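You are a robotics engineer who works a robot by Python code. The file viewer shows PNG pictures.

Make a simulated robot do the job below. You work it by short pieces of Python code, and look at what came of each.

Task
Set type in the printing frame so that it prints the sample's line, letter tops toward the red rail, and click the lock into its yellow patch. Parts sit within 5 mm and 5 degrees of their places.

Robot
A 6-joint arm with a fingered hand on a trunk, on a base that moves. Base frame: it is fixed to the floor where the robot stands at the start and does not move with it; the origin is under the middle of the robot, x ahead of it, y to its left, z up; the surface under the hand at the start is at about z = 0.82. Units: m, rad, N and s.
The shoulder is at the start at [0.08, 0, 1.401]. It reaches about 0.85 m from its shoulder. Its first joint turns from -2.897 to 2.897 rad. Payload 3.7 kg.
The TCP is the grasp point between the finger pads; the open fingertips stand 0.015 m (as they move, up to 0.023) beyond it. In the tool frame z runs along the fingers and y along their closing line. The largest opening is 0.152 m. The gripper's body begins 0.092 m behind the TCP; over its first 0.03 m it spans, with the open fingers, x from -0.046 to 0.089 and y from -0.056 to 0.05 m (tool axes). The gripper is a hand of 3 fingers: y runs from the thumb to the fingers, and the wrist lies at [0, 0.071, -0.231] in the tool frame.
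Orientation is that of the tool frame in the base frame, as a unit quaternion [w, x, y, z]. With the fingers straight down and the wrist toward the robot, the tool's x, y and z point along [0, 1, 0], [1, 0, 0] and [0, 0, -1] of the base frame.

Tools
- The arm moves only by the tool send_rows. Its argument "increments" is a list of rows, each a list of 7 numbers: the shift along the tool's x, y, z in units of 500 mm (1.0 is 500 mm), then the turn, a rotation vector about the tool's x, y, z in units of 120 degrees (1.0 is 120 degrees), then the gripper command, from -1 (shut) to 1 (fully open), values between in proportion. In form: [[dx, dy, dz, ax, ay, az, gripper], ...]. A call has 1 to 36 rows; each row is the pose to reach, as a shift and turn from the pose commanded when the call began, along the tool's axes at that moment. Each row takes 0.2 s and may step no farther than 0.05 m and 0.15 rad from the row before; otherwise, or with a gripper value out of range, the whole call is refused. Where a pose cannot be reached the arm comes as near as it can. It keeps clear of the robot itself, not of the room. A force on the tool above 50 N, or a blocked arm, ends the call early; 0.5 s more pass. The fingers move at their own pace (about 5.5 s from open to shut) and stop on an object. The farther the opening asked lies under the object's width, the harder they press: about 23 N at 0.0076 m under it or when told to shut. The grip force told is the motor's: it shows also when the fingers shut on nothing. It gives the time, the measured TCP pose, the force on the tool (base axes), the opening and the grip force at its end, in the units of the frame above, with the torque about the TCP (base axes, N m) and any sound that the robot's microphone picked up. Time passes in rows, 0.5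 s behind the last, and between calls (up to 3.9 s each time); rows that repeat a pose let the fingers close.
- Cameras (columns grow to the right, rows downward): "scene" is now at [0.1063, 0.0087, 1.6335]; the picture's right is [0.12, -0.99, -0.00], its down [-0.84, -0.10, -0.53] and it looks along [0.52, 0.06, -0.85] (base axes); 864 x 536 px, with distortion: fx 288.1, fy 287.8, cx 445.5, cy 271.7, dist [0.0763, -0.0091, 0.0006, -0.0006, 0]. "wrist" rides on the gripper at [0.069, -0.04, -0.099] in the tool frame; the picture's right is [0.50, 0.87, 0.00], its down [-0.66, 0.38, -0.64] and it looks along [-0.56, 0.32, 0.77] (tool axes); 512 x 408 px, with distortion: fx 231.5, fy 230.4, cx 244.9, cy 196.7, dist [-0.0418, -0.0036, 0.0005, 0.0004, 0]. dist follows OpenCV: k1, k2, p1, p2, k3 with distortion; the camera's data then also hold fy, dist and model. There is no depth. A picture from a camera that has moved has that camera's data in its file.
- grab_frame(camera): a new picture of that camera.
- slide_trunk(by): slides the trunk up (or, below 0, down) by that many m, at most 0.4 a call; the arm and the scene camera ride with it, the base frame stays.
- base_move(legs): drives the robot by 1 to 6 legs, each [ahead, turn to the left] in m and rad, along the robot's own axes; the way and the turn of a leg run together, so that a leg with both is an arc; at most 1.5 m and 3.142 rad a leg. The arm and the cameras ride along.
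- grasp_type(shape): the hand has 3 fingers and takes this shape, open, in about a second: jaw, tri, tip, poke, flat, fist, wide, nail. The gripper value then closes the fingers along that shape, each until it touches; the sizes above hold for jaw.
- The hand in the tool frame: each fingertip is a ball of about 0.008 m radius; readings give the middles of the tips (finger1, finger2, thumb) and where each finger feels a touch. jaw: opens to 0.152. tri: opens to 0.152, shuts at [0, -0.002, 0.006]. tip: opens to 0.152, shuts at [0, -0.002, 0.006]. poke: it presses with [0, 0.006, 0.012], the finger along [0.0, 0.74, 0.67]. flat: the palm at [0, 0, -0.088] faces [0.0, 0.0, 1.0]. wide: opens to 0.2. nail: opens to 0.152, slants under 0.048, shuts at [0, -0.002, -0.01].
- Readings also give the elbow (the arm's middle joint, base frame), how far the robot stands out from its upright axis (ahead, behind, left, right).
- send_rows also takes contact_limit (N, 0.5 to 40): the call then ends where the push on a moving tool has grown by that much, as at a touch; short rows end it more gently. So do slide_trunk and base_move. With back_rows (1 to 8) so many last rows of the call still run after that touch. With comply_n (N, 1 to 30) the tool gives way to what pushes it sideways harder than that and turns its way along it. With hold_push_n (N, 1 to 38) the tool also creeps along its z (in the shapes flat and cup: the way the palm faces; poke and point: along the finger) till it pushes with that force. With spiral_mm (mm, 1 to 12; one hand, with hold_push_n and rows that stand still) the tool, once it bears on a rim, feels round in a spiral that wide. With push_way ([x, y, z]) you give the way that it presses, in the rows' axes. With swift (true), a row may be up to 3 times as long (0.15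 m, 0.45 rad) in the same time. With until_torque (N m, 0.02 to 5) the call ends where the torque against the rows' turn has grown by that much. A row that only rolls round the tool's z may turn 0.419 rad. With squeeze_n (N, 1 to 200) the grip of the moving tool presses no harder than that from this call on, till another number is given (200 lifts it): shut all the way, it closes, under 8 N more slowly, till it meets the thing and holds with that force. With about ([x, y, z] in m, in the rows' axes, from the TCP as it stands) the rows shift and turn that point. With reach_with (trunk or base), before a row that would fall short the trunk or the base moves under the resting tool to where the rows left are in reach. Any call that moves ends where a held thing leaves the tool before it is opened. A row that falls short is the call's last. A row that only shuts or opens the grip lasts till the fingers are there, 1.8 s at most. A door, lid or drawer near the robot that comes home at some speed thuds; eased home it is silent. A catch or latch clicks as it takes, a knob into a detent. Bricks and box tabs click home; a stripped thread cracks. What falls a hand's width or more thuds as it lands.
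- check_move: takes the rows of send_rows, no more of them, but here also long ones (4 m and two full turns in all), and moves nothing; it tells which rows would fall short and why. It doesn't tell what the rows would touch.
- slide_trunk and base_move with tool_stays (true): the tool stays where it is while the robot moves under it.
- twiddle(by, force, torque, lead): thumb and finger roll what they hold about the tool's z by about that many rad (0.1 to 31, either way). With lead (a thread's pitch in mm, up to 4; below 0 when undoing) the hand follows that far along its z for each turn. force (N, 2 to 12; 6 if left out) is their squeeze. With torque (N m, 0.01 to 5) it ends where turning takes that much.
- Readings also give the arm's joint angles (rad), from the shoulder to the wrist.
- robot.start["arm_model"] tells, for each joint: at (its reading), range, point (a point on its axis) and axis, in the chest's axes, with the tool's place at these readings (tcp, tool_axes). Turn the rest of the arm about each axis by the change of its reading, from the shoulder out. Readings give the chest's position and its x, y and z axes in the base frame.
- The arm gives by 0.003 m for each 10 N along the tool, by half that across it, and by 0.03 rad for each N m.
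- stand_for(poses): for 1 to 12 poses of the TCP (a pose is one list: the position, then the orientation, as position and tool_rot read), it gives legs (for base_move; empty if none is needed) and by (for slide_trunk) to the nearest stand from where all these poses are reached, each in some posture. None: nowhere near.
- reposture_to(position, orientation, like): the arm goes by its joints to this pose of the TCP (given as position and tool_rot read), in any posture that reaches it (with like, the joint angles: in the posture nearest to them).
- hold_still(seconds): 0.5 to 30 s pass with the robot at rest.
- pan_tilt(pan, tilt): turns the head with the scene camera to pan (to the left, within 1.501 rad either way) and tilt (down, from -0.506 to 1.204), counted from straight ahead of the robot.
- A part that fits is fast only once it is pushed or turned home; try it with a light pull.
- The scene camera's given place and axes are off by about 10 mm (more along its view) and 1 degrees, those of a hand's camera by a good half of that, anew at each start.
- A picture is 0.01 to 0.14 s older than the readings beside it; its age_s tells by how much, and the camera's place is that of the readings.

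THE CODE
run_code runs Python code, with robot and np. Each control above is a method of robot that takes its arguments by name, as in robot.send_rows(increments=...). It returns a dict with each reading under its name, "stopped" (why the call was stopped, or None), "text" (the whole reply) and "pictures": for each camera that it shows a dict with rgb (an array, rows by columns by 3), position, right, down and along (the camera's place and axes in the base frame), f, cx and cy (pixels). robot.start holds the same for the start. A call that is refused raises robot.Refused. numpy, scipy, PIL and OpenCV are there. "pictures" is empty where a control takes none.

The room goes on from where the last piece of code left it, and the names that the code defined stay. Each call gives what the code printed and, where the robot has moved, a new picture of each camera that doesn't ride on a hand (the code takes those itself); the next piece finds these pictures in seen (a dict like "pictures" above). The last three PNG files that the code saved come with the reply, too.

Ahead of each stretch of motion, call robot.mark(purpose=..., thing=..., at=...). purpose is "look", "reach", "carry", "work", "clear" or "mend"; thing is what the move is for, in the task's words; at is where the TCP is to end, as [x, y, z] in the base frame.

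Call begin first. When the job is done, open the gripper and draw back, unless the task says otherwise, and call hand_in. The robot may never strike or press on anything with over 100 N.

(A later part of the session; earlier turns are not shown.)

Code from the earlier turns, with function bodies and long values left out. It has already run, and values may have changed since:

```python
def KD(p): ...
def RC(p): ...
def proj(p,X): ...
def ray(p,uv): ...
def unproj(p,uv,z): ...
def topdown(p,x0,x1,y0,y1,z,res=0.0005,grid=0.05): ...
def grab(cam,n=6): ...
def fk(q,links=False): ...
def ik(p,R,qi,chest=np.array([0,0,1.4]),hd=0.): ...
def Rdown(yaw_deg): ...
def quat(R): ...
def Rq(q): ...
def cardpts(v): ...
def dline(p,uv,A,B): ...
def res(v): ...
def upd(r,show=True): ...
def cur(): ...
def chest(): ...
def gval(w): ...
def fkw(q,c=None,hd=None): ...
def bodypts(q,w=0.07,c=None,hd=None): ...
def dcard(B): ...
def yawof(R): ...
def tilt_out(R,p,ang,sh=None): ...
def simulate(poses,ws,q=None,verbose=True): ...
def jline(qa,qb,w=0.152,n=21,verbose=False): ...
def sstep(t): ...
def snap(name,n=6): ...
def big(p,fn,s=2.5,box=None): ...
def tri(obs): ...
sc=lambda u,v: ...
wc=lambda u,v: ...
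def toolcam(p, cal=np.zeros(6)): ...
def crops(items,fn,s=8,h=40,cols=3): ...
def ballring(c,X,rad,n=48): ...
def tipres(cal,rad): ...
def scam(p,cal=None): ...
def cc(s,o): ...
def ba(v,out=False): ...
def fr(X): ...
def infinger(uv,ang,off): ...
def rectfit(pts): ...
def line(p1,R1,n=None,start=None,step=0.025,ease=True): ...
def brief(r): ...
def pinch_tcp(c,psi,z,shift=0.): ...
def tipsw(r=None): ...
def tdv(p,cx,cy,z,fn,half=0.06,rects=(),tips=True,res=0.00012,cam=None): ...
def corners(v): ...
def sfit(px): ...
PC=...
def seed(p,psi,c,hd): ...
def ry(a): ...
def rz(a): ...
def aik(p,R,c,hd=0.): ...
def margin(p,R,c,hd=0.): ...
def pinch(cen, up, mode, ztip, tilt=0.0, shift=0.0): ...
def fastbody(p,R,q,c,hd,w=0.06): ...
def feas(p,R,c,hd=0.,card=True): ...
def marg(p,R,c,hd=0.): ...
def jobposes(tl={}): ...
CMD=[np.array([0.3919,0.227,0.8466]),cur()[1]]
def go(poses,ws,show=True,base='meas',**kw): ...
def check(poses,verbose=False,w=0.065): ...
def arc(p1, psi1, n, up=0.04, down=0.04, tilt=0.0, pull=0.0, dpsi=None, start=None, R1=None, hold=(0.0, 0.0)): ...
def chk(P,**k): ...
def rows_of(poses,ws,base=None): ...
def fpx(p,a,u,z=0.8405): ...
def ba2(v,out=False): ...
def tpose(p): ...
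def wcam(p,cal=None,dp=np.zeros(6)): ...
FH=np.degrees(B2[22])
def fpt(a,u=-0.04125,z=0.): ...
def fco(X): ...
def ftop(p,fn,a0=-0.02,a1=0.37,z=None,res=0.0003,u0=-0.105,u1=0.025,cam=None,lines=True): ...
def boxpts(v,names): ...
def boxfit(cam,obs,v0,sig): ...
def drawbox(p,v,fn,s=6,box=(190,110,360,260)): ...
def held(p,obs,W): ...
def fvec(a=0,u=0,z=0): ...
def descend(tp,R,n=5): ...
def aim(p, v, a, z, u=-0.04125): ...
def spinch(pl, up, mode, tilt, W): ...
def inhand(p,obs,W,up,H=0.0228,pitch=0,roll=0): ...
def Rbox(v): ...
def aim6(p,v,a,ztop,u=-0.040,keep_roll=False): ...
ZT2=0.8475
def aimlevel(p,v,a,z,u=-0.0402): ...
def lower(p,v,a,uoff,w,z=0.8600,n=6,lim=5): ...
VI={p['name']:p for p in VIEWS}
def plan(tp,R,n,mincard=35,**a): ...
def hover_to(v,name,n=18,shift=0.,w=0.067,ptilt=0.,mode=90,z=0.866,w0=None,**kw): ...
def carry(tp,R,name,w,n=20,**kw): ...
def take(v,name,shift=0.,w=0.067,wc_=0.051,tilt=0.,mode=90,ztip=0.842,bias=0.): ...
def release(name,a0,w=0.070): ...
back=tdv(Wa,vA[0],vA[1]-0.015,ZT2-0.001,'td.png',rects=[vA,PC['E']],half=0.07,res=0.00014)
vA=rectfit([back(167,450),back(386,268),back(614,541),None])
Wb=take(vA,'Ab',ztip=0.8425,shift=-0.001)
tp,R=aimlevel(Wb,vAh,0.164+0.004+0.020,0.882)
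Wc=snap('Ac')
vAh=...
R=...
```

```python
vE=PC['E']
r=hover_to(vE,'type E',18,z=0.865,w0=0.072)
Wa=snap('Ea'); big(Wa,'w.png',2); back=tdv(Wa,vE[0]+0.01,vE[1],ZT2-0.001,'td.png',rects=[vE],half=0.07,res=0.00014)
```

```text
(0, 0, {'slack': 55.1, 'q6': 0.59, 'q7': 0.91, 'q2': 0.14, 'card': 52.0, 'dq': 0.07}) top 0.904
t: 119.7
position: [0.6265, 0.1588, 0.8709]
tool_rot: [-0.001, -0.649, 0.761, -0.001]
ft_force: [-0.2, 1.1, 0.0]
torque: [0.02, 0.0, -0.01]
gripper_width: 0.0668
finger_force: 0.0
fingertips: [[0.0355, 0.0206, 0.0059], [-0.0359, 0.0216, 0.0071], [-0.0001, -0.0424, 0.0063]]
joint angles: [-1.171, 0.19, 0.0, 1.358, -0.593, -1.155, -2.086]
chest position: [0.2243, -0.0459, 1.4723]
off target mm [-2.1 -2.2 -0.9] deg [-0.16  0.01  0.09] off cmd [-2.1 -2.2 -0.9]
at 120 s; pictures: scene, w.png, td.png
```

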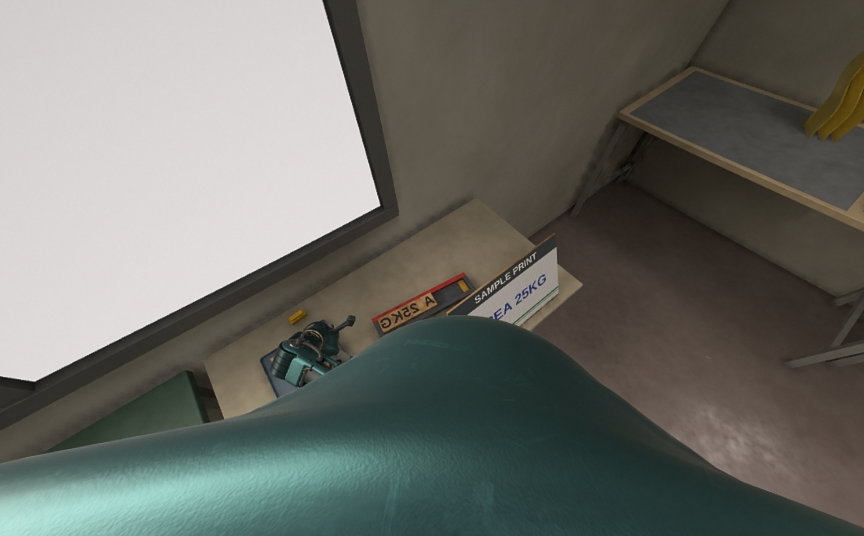

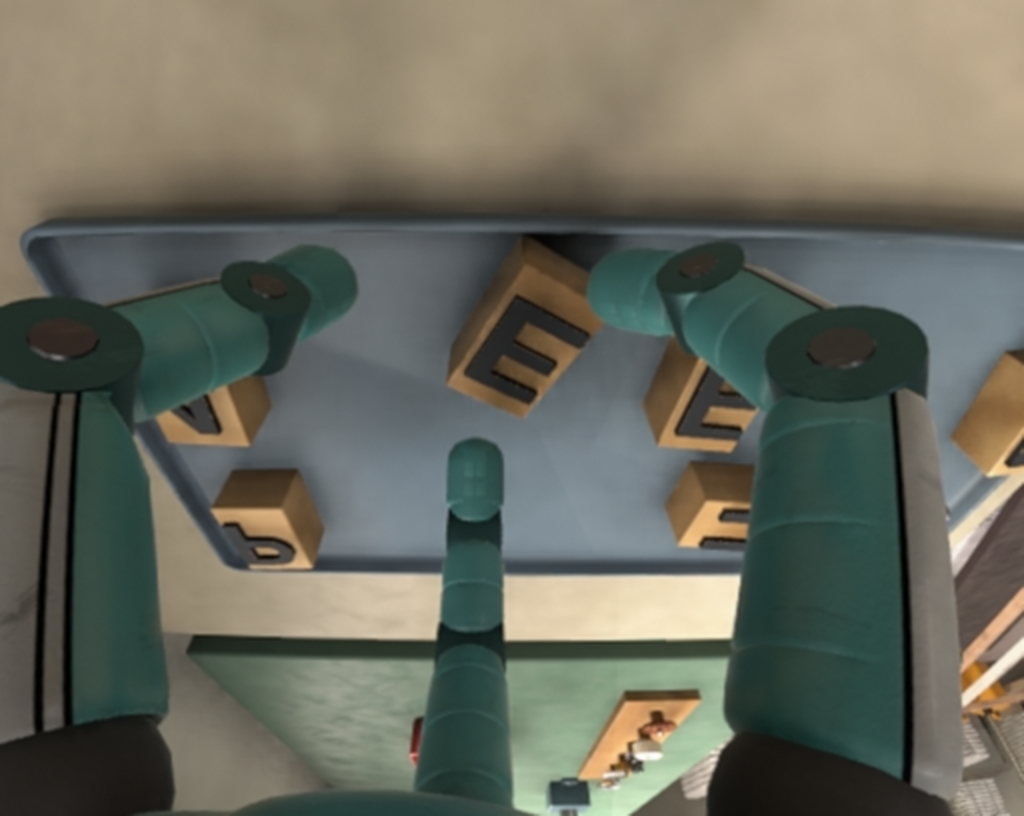

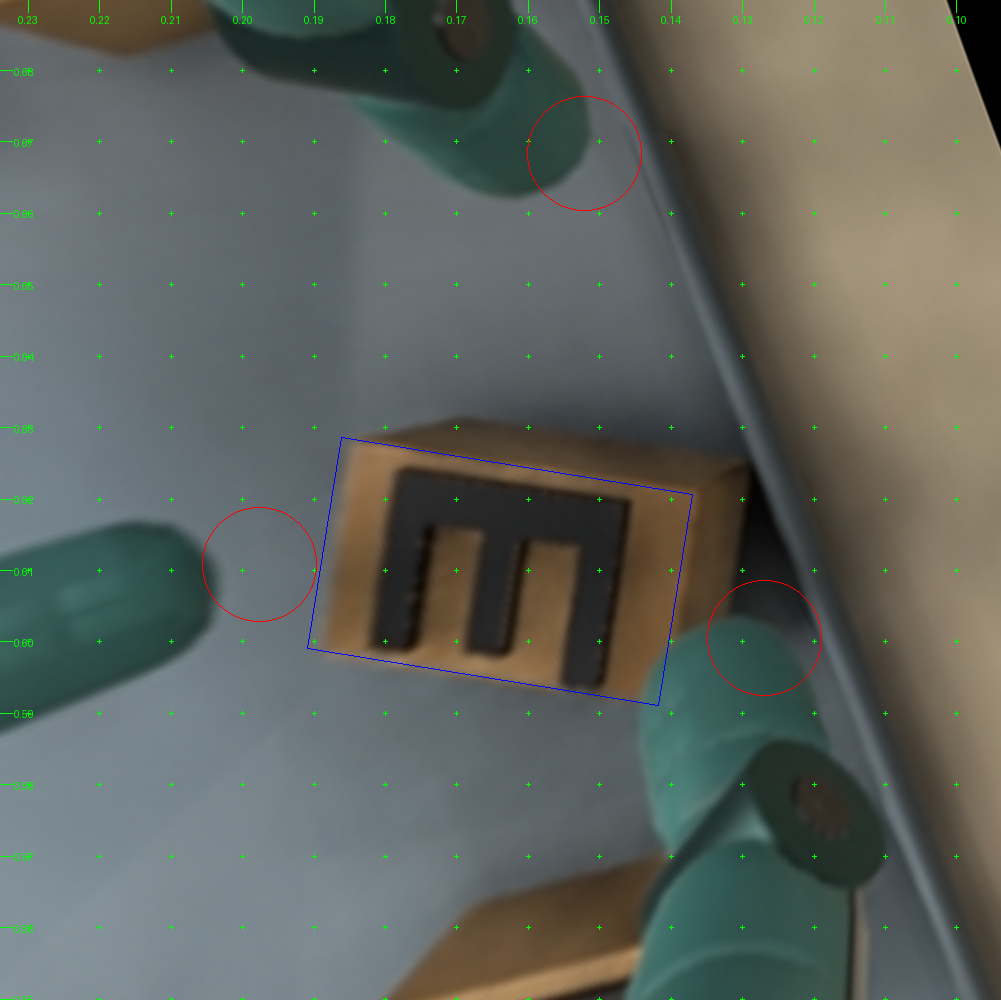

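```python
vE=rectfit([back(321,657),back(355,440),back(697,494),None]); print(vE)
Wb=take(vE,'Eb',ztip=0.8415,shift=-0.001)
big(Wb,'w.png',2.5)
```

```text
[ 0.6093  0.1627 81.0472  0.0307  0.0485]
t: 121.1
position: [0.6274, 0.1604, 0.8496]
tool_rot: [-0.001, -0.648, 0.761, -0.001]
ft_force: [-0.2, 0.3, 0.5]
torque: [0.01, 0.02, 0.01]
gripper_width: 0.067
finger_force: 0.0
fingertips: [[0.0355, 0.0206, 0.0059], [-0.0359, 0.0216, 0.0071], [-0.0001, -0.0424, 0.0063]]
joint angles: [-1.175, 0.209, 0.0, 1.241, -0.623, -1.077, -2.021]
chest position: [0.2244, -0.0459, 1.4723]
off target mm [1.  0.7 1.3] deg [-0.16  0.01 -0.22] off cmd [-1.1 -1.5  0.4]
t: 122.4
position: [0.6271, 0.1602, 0.8491]
tool_rot: [-0.001, -0.648, 0.761, -0.001]
ft_force: [0.4, 0.0, -0.3]
mean force: [-0.01, -0.12, 0.47]
torque: [-0.02, 0.02, -0.03]
gripper_width: 0.052
finger_force: 0.2
fingertips: [[0.0317, 0.0178, 0.0062], [-0.0295, 0.0179, 0.0052], [-0.0002, -0.0277, 0.0038]]
touch: [[0.026, 0.0178, 0.0058], [-0.0236, 0.018, 0.0058], -]
joint angles: [-1.175, 0.208, 0.0, 1.241, -0.621, -1.077, -2.019]
chest position: [0.2244, -0.0459, 1.4723]
off target mm [-1.4 -1.7 -0.1] deg [-0.32  0.03 -0.13] off cmd [-1.4 -1.7 -0.1]
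at 123 s; pictures: scene, w.png
```

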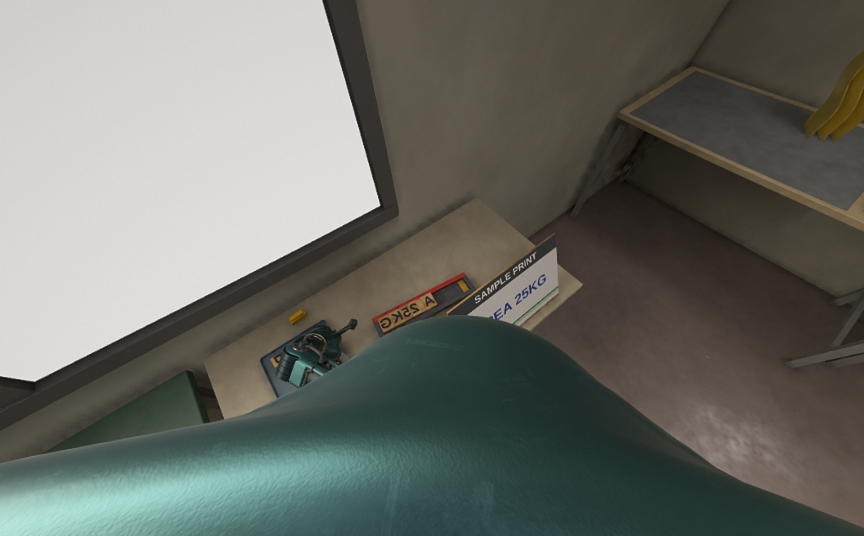

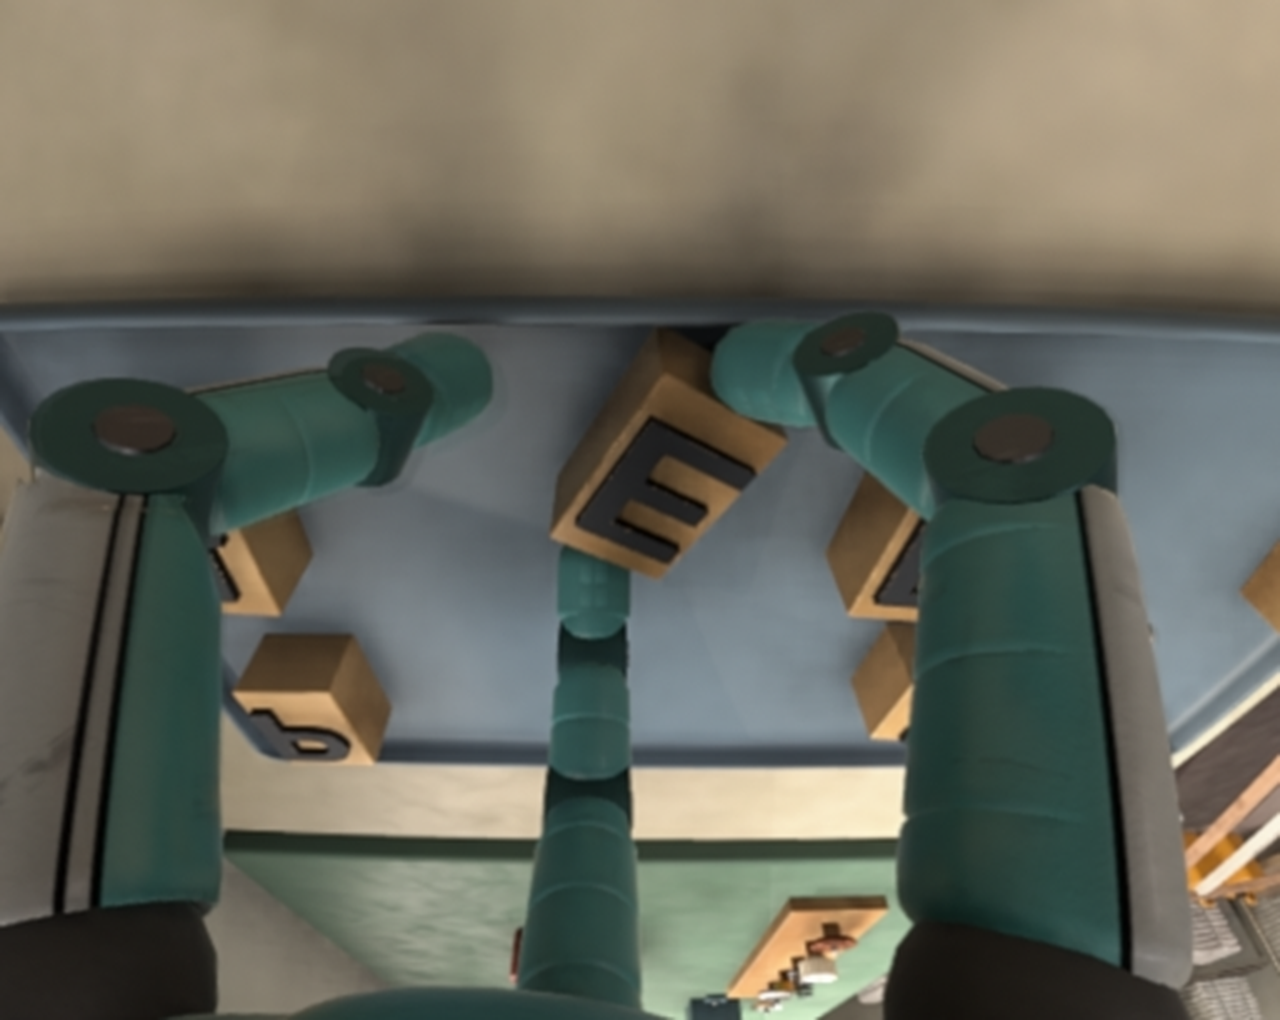

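```python
vEh=inhand(Wb,{'TL':wc(660,579),'TR':wc(549,535),'BR':wc(663,374),'BL':wc(789,440),'br':wc(657,327),'tr':wc(556,478)},0.0307,81)
tp,R=aimlevel(Wb,vEh,0.2023+0.004+0.0154,0.882,u=-0.0395)
r=carry(tp,R,'type E',0.051,n=21,up=0.09,down=0.04,hold=(0.14,0.06))
Wc=snap('Ec'); big(Wc,'w.png',2.5); fb=ftop(Wc,'f.png',a0=0.15,a1=0.35,res=0.00015)
```

```text
px rms 0.2
centre [0.6092 0.1652 0.8437] [-141.2  -81.9    2.1] up 81.4 (frame +68.8) pitch 0.2 roll -0.5 size [31.4265 49.9887 22.3232] in tool [-1.8 19.   5.8]
(0, 0, {'slack': 52.1, 'q6': 0.62, 'q7': 0.88, 'q2': 0.13, 'card': 44.0, 'dq': 0.07}) top 0.915
t: 127.2
position: [0.7325, -0.1992, 0.8816]
tool_rot: [0.0, -0.106, 0.994, 0.0]
ft_force: [-0.3, -0.4, -0.1]
torque: [-0.04, 0.02, 0.0]
gripper_width: 0.0522
finger_force: 0.0
fingertips: [[0.0311, 0.0181, 0.006], [-0.0295, 0.0179, 0.0052], [0.0002, -0.0337, 0.0066]]
touch: [[0.0245, 0.0184, 0.0059], [-0.0255, 0.0181, 0.0062], -]
joint angles: [-0.283, 0.398, 0.0, 1.079, -0.684, -1.283, -1.773]
chest position: [0.2244, -0.0459, 1.4723]
off target mm [ 0.4 -0.6 -0.4] deg [0.   0.   0.09] off cmd [ 0.4 -0.6 -0.4]
at 127 s; pictures: scene, w.png, f.png
```

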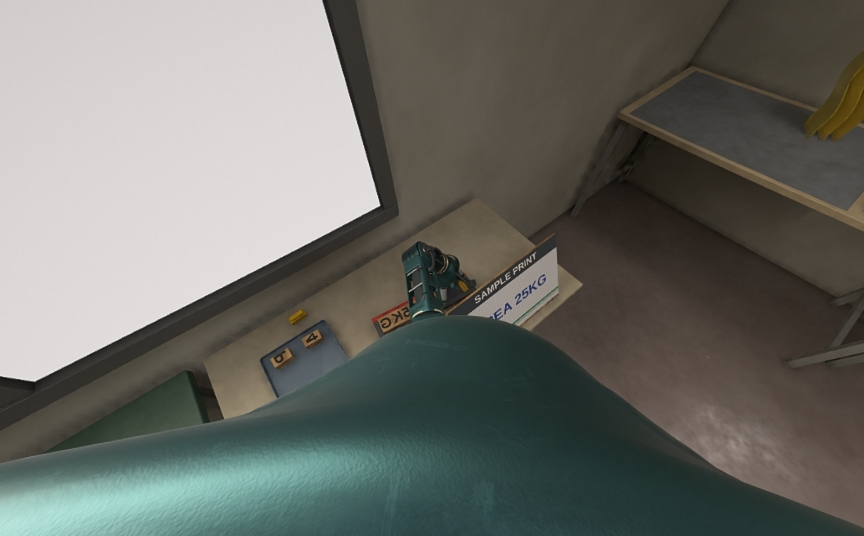

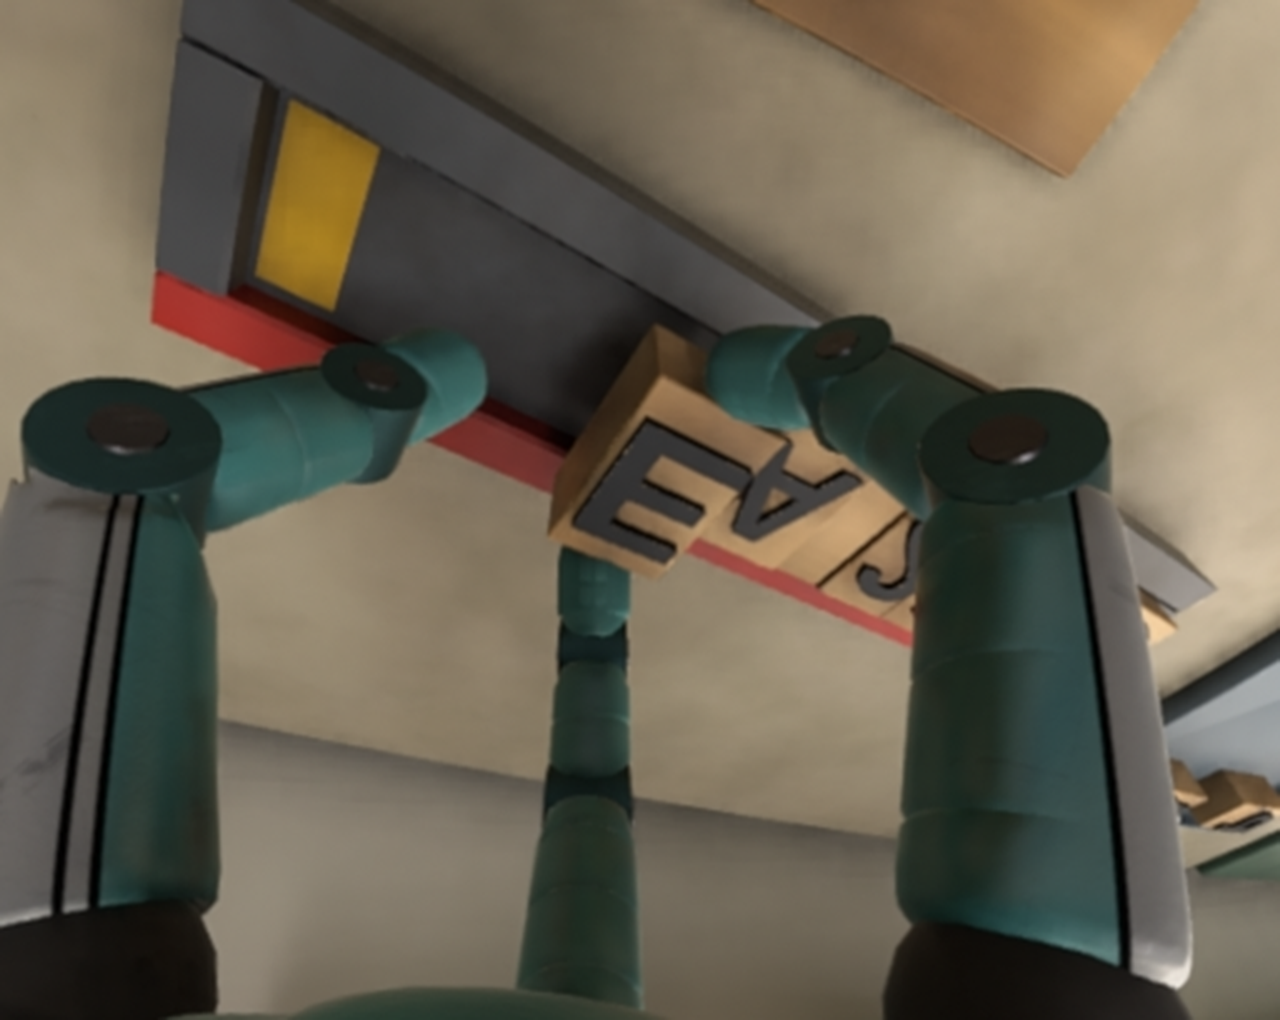

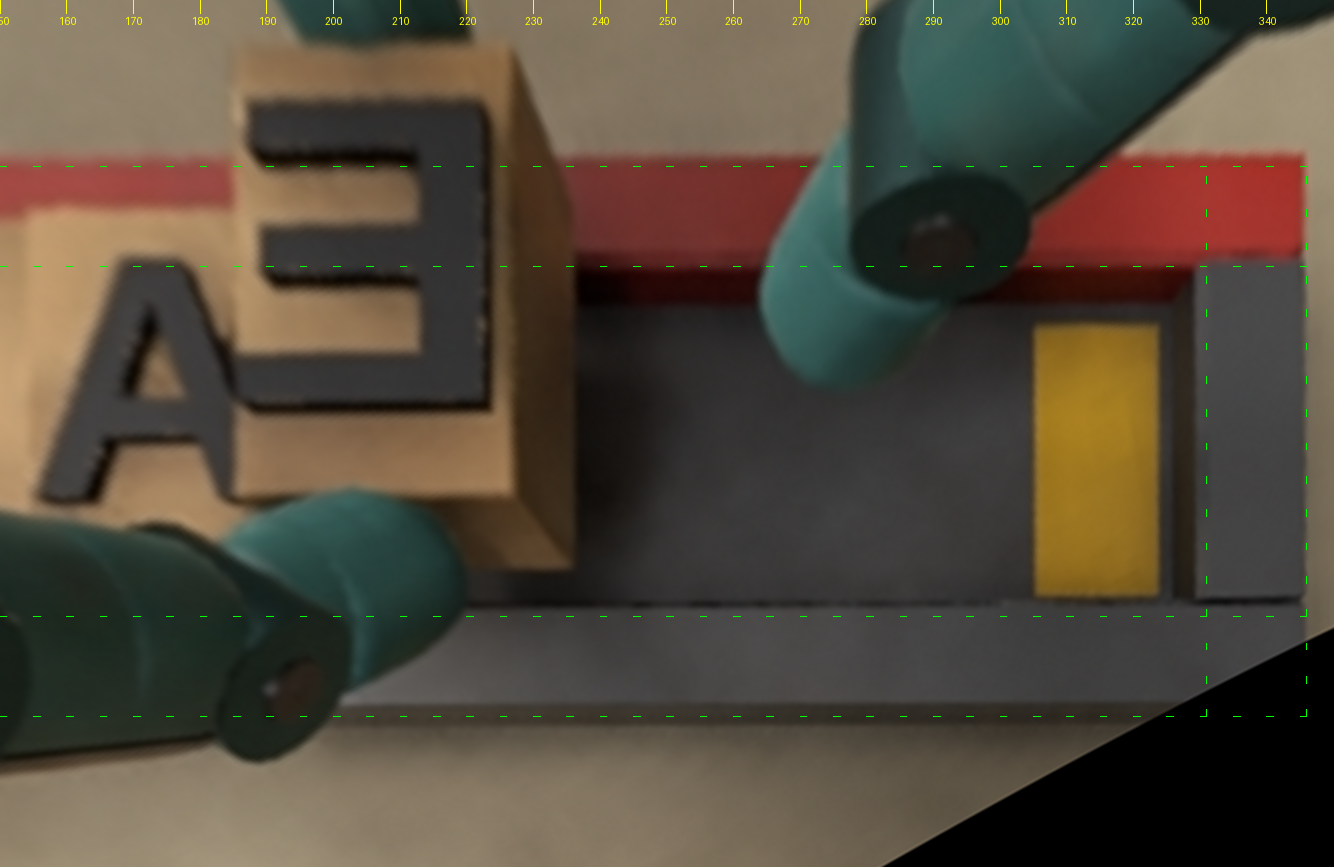

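```python
vEh=inhand(Wc,{'TL':wc(658,578),'TR':wc(546,534),'BR':wc(660,373),'BL':wc(787,439),'br':wc(655,323),'tr':wc(554,476)},0.0312,FH)
print(fco(boxpts(vEh,['tl','tr','br','bl'])).round(1))
r=lower(Wc,vEh,0.2023+0.0156+0.0035,2.2,0.051,z=0.8612)
if cur()[0][2]<0.8635:
    p,R=CMD
    r=go([(p+fvec(-d,0,0),R) for d in (2,4,5.5)],0.051,base='cmd',contact_limit=3)
    We=release('type E',0.1,w=0.072)
big(snap('Ed'),'w.png',2)
```

```text
px rms 0.19
centre [ 0.7305 -0.1812  0.8761] [223.3 -39.2  34.5] up 13.0 (frame +0.3) pitch -0.5 roll -0.6 size [31.3166 50.0073 22.4742] in tool [-1.3 17.9  4.9]
[[207.7 -14.5  11.6]
 [239.  -14.3  11.9]
 [239.3 -64.3  12.4]
 [208.  -64.5  12.1]]
shift [ -2.1   0.2 -20.4] turn -0.3
t: 128.9
position: [0.731, -0.1982, 0.8613]
tool_rot: [0.0, -0.102, 0.995, 0.0]
ft_force: [0.1, 0.7, -0.1]
torque: [-0.01, 0.01, -0.02]
gripper_width: 0.0522
finger_force: 0.1
fingertips: [[0.0297, 0.0173, 0.0057], [-0.0295, 0.0179, 0.0052], [0.0002, -0.0337, 0.0066]]
touch: [[0.0245, 0.0183, 0.0063], [-0.0252, 0.0181, 0.0064], -]
joint angles: [-0.286, 0.421, 0.0, 0.963, -0.707, -1.216, -1.7]
chest position: [0.2246, -0.046, 1.4723]
off target mm [-1.2 -1.   0.1] deg [ 0.    0.   -0.13] off cmd [-0.8 -1.6 -0.3]
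t: 129.9
position: [0.73, -0.193, 0.861]
tool_rot: [0.0, -0.102, 0.995, 0.0]
ft_force: [-0.2, -1.0, 0.2]
torque: [0.02, -0.03, 0.02]
gripper_width: 0.0517
finger_force: 0.0
fingertips: [[0.0297, 0.0173, 0.0057], [-0.0295, 0.0179, 0.0052], [0.0002, -0.0337, 0.0066]]
touch: [[0.0239, 0.017, 0.0058], [-0.0248, 0.0164, 0.0062], -]
joint angles: [-0.298, 0.414, 0.0, 0.972, -0.707, -1.229, -1.691]
chest position: [0.2246, -0.0465, 1.4723]
off target mm [-0.6 -1.8 -0.6] deg [ 0.    0.   -0.04] off cmd [-0.6 -1.8 -0.6]
released None [0.0, 0.4, -0.3] None []
at 131 s; pictures: scene, f.png, w.png
```

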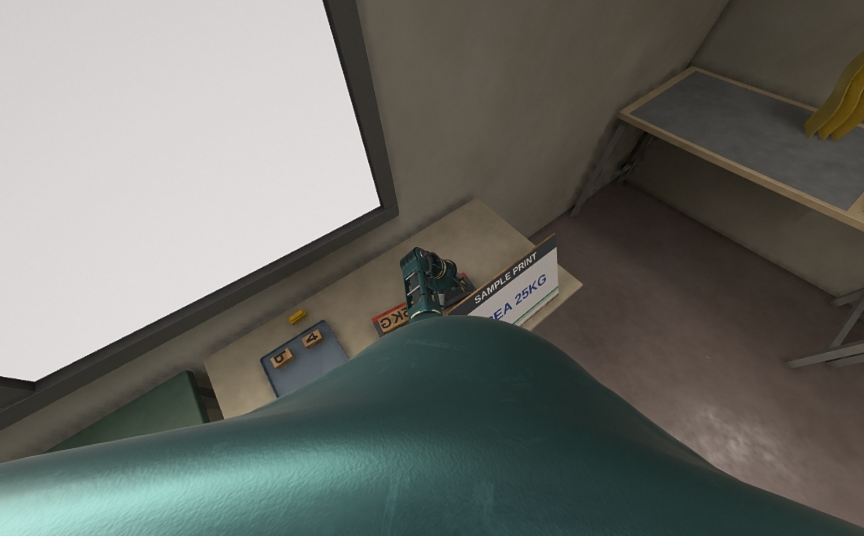

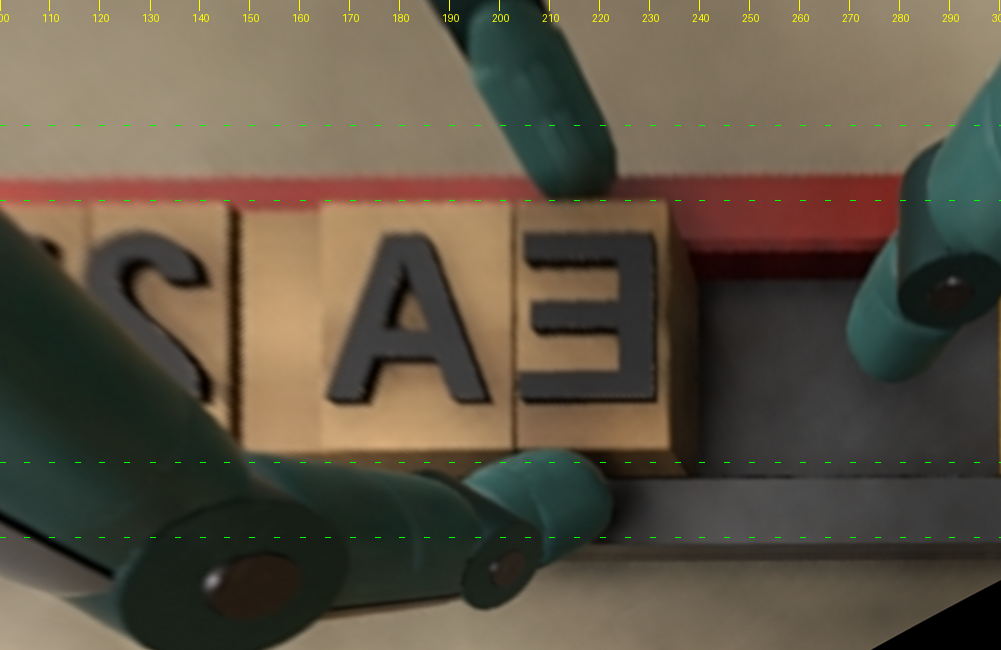

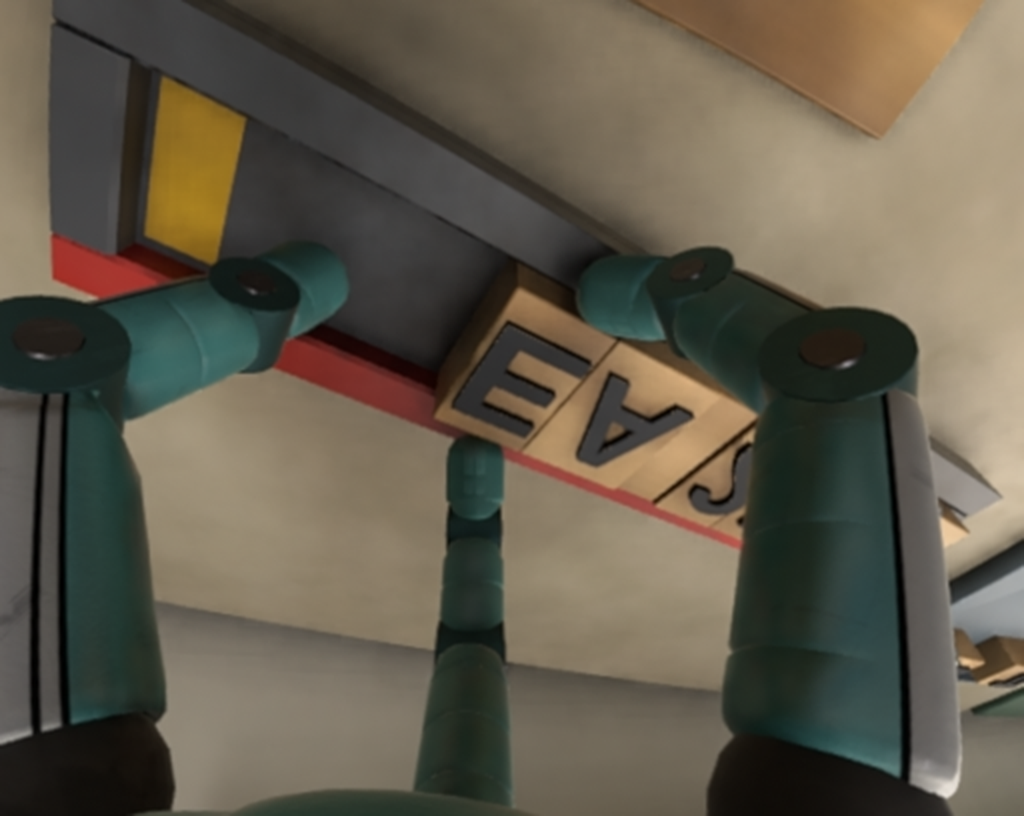

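```python
def plan(tp,R,n,mincard=40,**a):
    cands=[]
    for pull in (0,-0.02,-0.04,-0.06,-0.08,-0.1):
        for tl in (0,5,10):
            P=arc(tp,yawof(R),n,R1=R,tilt=tl,pull=pull,**a); m=chk(P)
            sc_=min(m['q6']/0.05,m['slack']/8,m['card']/mincard,m['q7']/0.08,1)-0.5*abs(pull)-0.002*tl; cands.append((sc_,pull,tl,m,P))
    b=max(cands,key=lambda c:c[0]); print(b[1:4],'top',round(float(max(p[2] for p,_ in b[4])),3)); assert b[3]['card']>=25 and b[3]['q6']>0 and b[3]['slack']>1; return b[4]
vR=PC['R']
r=hover_to(vR,'type R',22,z=0.865,w0=0.072)
Wa=snap('Ra'); big(Wa,'w.png',2); back=tdv(Wa,vR[0]+0.01,vR[1]+0.005,ZT2-0.001,'td.png',rects=[vR],half=0.07,res=0.00014)
```

```text
(-0.04, 0, {'slack': 45.6, 'q6': 0.69, 'q7': 0.63, 'q2': -0.35, 'card': 41.0, 'dq': 0.13}) top 0.904
t: 136.2
position: [0.4129, 0.1272, 0.872]
tool_rot: [0.003, 0.862, -0.507, -0.001]
ft_force: [0.1, 1.2, 0.2]
torque: [0.0, -0.03, 0.0]
gripper_width: 0.068
finger_force: 0.1
fingertips: [[0.0363, 0.0213, 0.0059], [-0.0361, 0.0212, 0.0062], [-0.0003, -0.0427, 0.0063]]
joint angles: [-1.67, -0.344, 0.0, 1.909, -0.52, -1.082, -2.253]
chest position: [0.2244, -0.0459, 1.4723]
off target mm [-2.5 -0.6  0.2] deg [-0.24  0.27  0.17] off cmd [-2.5 -0.6  0.2]
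at 136 s; pictures: scene, w.png, td.png
```

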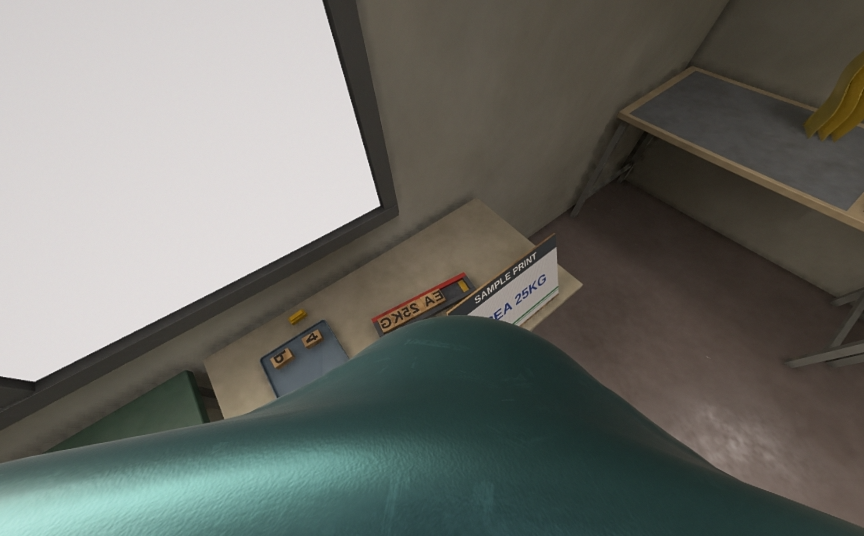

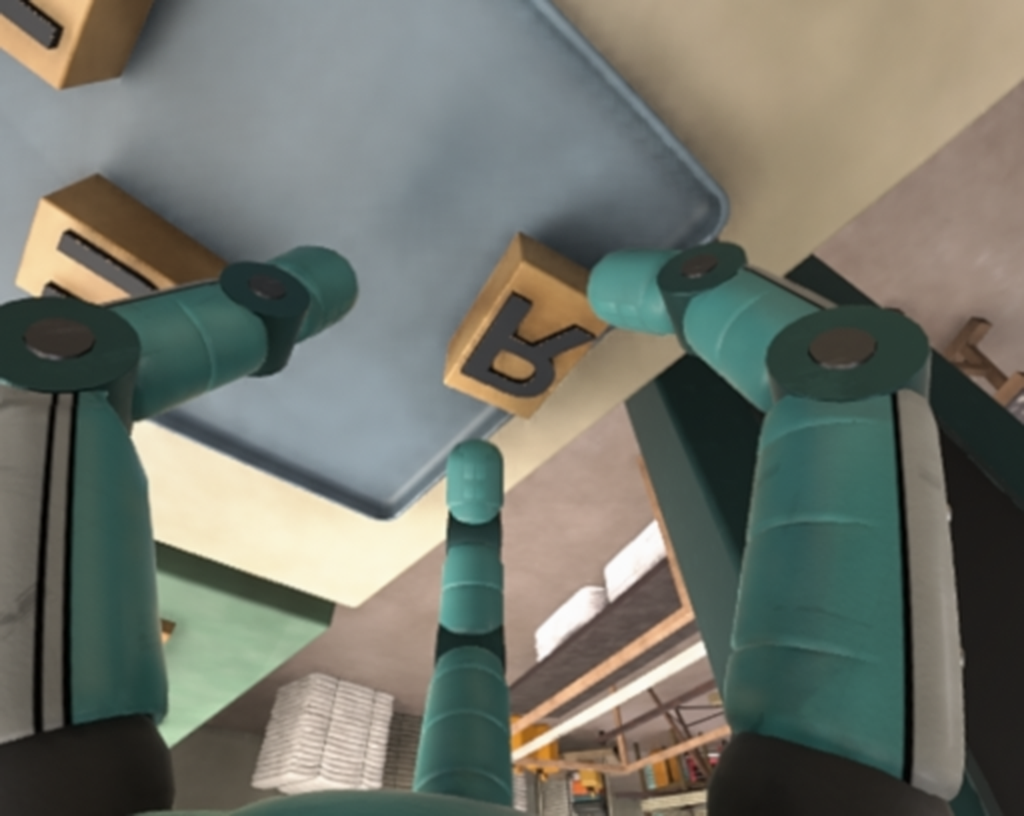

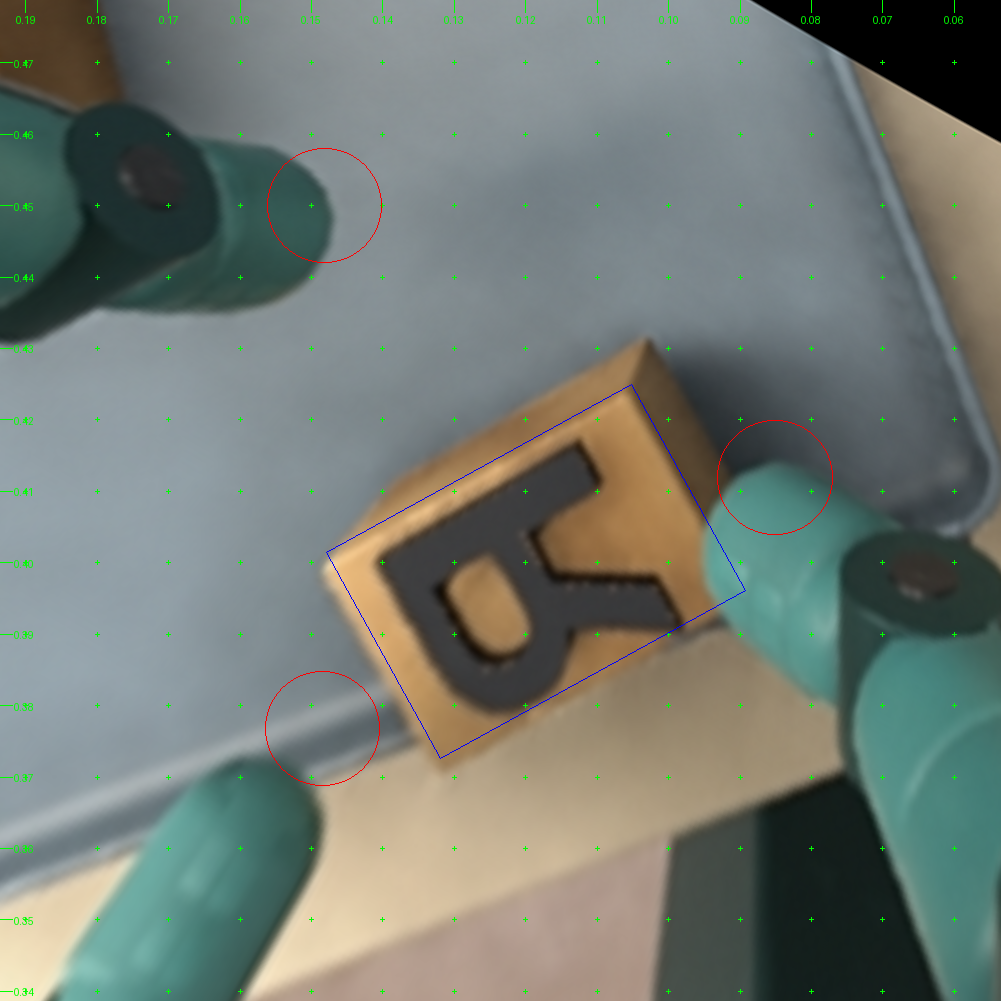

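```python
vR=rectfit([back(440,776),back(321,568),back(627,391),None]); print(vR)
Wb=take(vR,'Rb',ztip=0.8415,shift=-0.001)
big(Wb,'w.png',2.5)
```

```text
[  0.3971   0.1189 119.9609   0.0336   0.0495]
t: 137.6
position: [0.4138, 0.1274, 0.8486]
tool_rot: [0.0, 0.866, -0.5, -0.001]
ft_force: [0.2, 0.0, 0.0]
torque: [-0.03, -0.03, -0.02]
gripper_width: 0.068
finger_force: 0.0
fingertips: [[0.0363, 0.0213, 0.0059], [-0.0361, 0.0212, 0.0062], [-0.0003, -0.0427, 0.0063]]
joint angles: [-1.669, -0.335, 0.0, 1.808, -0.541, -0.99, -2.213]
chest position: [0.2243, -0.046, 1.4723]
off target mm [ 2.  -0.5  0.3] deg [0.06 0.1  0.04] off cmd [-0.7 -1.2  0.5]
t: 139.1
position: [0.4139, 0.1273, 0.8487]
tool_rot: [-0.001, 0.866, -0.5, -0.001]
ft_force: [0.4, -0.4, 0.7]
mean force: [0.02, 0.05, -0.06]
torque: [0.0, 0.02, -0.03]
gripper_width: 0.0524
finger_force: 0.0
fingertips: [[0.0306, 0.0185, 0.006], [-0.0308, 0.0175, 0.0059], [0.0006, -0.0291, 0.0051]]
touch: [[0.0251, 0.0177, 0.0057], [-0.0248, 0.0178, 0.0061], -]
joint angles: [-1.669, -0.337, 0.0, 1.81, -0.543, -0.991, -2.211]
chest position: [0.2243, -0.046, 1.4723]
off target mm [-0.6 -1.3  0.6] deg [-0.08  0.31  0.2 ] off cmd [-0.6 -1.3  0.6]
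at 139 s; pictures: scene, w.png
```

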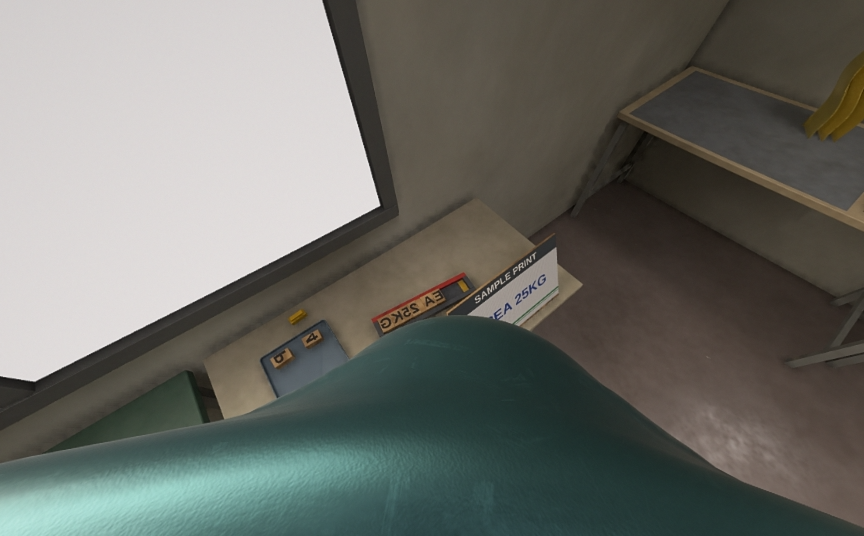

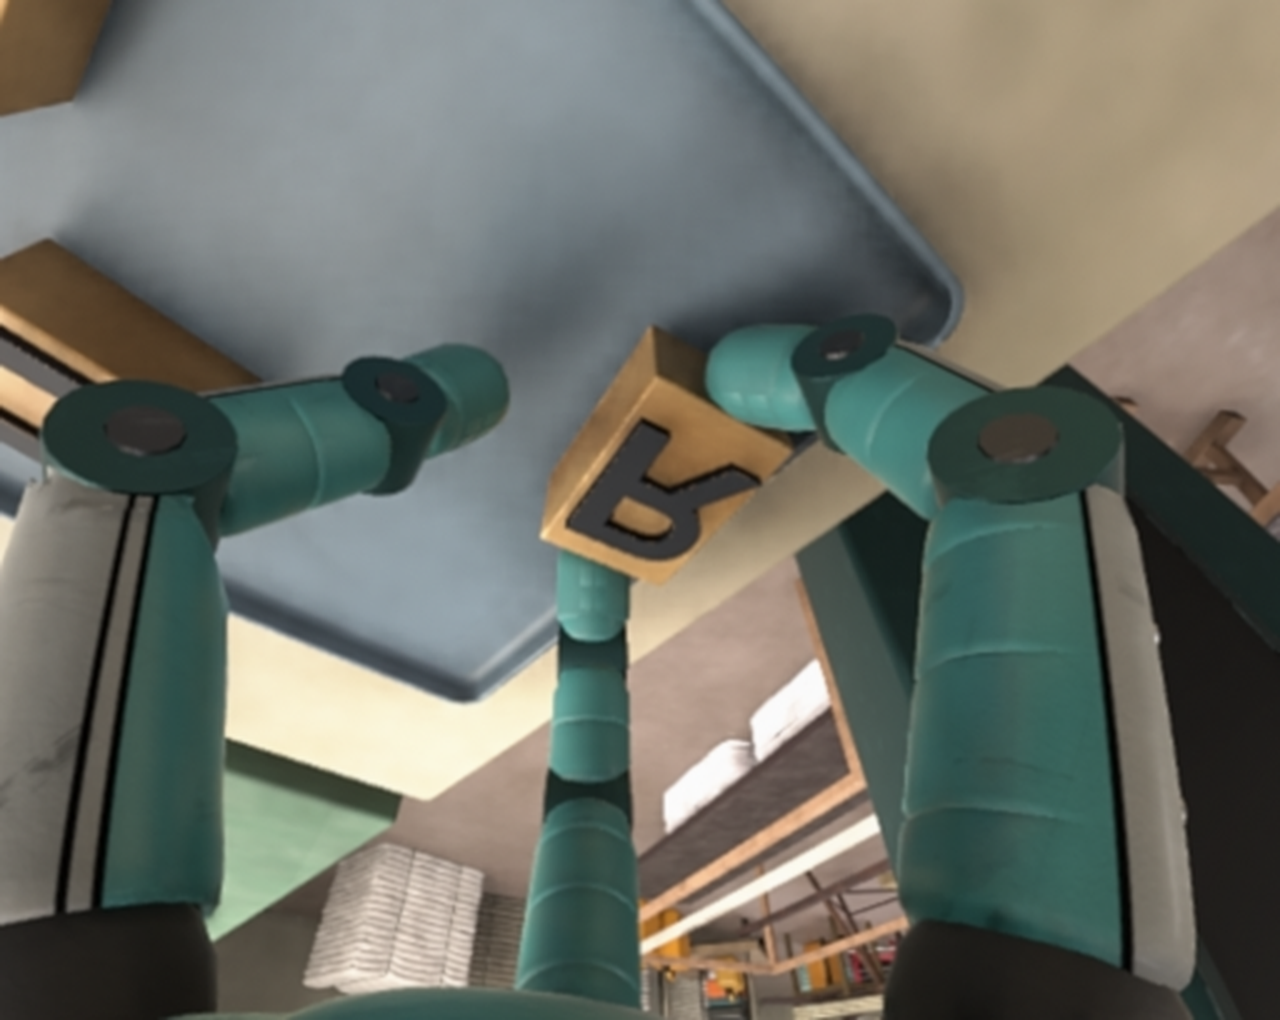

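```python
vRh=inhand(Wb,{'TL':wc(661,586),'TR':wc(540,537),'BR':wc(656,375),'BL':wc(793,447),'br':wc(652,323),'tr':wc(548,478)},0.0336,120)
tp,R=aimlevel(Wb,vRh,0.2338+0.003+0.017,0.882,u=-0.039)
r=carry(tp,R,'type R',0.051,n=25,up=0.085,down=0.045,hold=(0.12,0.06))
Wc=snap('Rc'); big(Wc,'w.png',2.5); fb=ftop(Wc,'f.png',a0=0.16,a1=0.36,res=0.00015)
```

```text
px rms 0.29
centre [0.3977 0.1198 0.846 ] [-143.1 -298.2    4.3] up 120.2 (frame +107.6) pitch -0.3 roll -0.6 size [33.5813 50.008  22.6031] in tool [-1.2 17.7  2.8]
(-0.08, 0, {'slack': 42.8, 'q6': 0.75, 'q7': 0.51, 'q2': -0.35, 'card': 41.0, 'dq': 0.13}) top 0.914
t: 144.5
position: [0.7392, -0.2286, 0.8811]
tool_rot: [-0.002, -0.11, 0.994, 0.001]
ft_force: [0.0, 0.6, -1.2]
torque: [-0.01, 0.02, 0.0]
gripper_width: 0.0524
finger_force: 0.0
fingertips: [[0.0304, 0.0188, 0.0059], [-0.0297, 0.0178, 0.0055], [0.0002, -0.0341, 0.006]]
touch: [[0.0252, 0.0176, 0.005], [-0.0253, 0.0188, 0.0053], -]
joint angles: [-0.216, 0.445, 0.0, 0.998, -0.679, -1.215, -1.815]
chest position: [0.2246, -0.046, 1.4723]
off target mm [-0.8 -0.2 -0.9] deg [0.09 0.24 0.29] off cmd [-0.8 -0.2 -0.9]
at 145 s; pictures: scene, w.png, f.png
```

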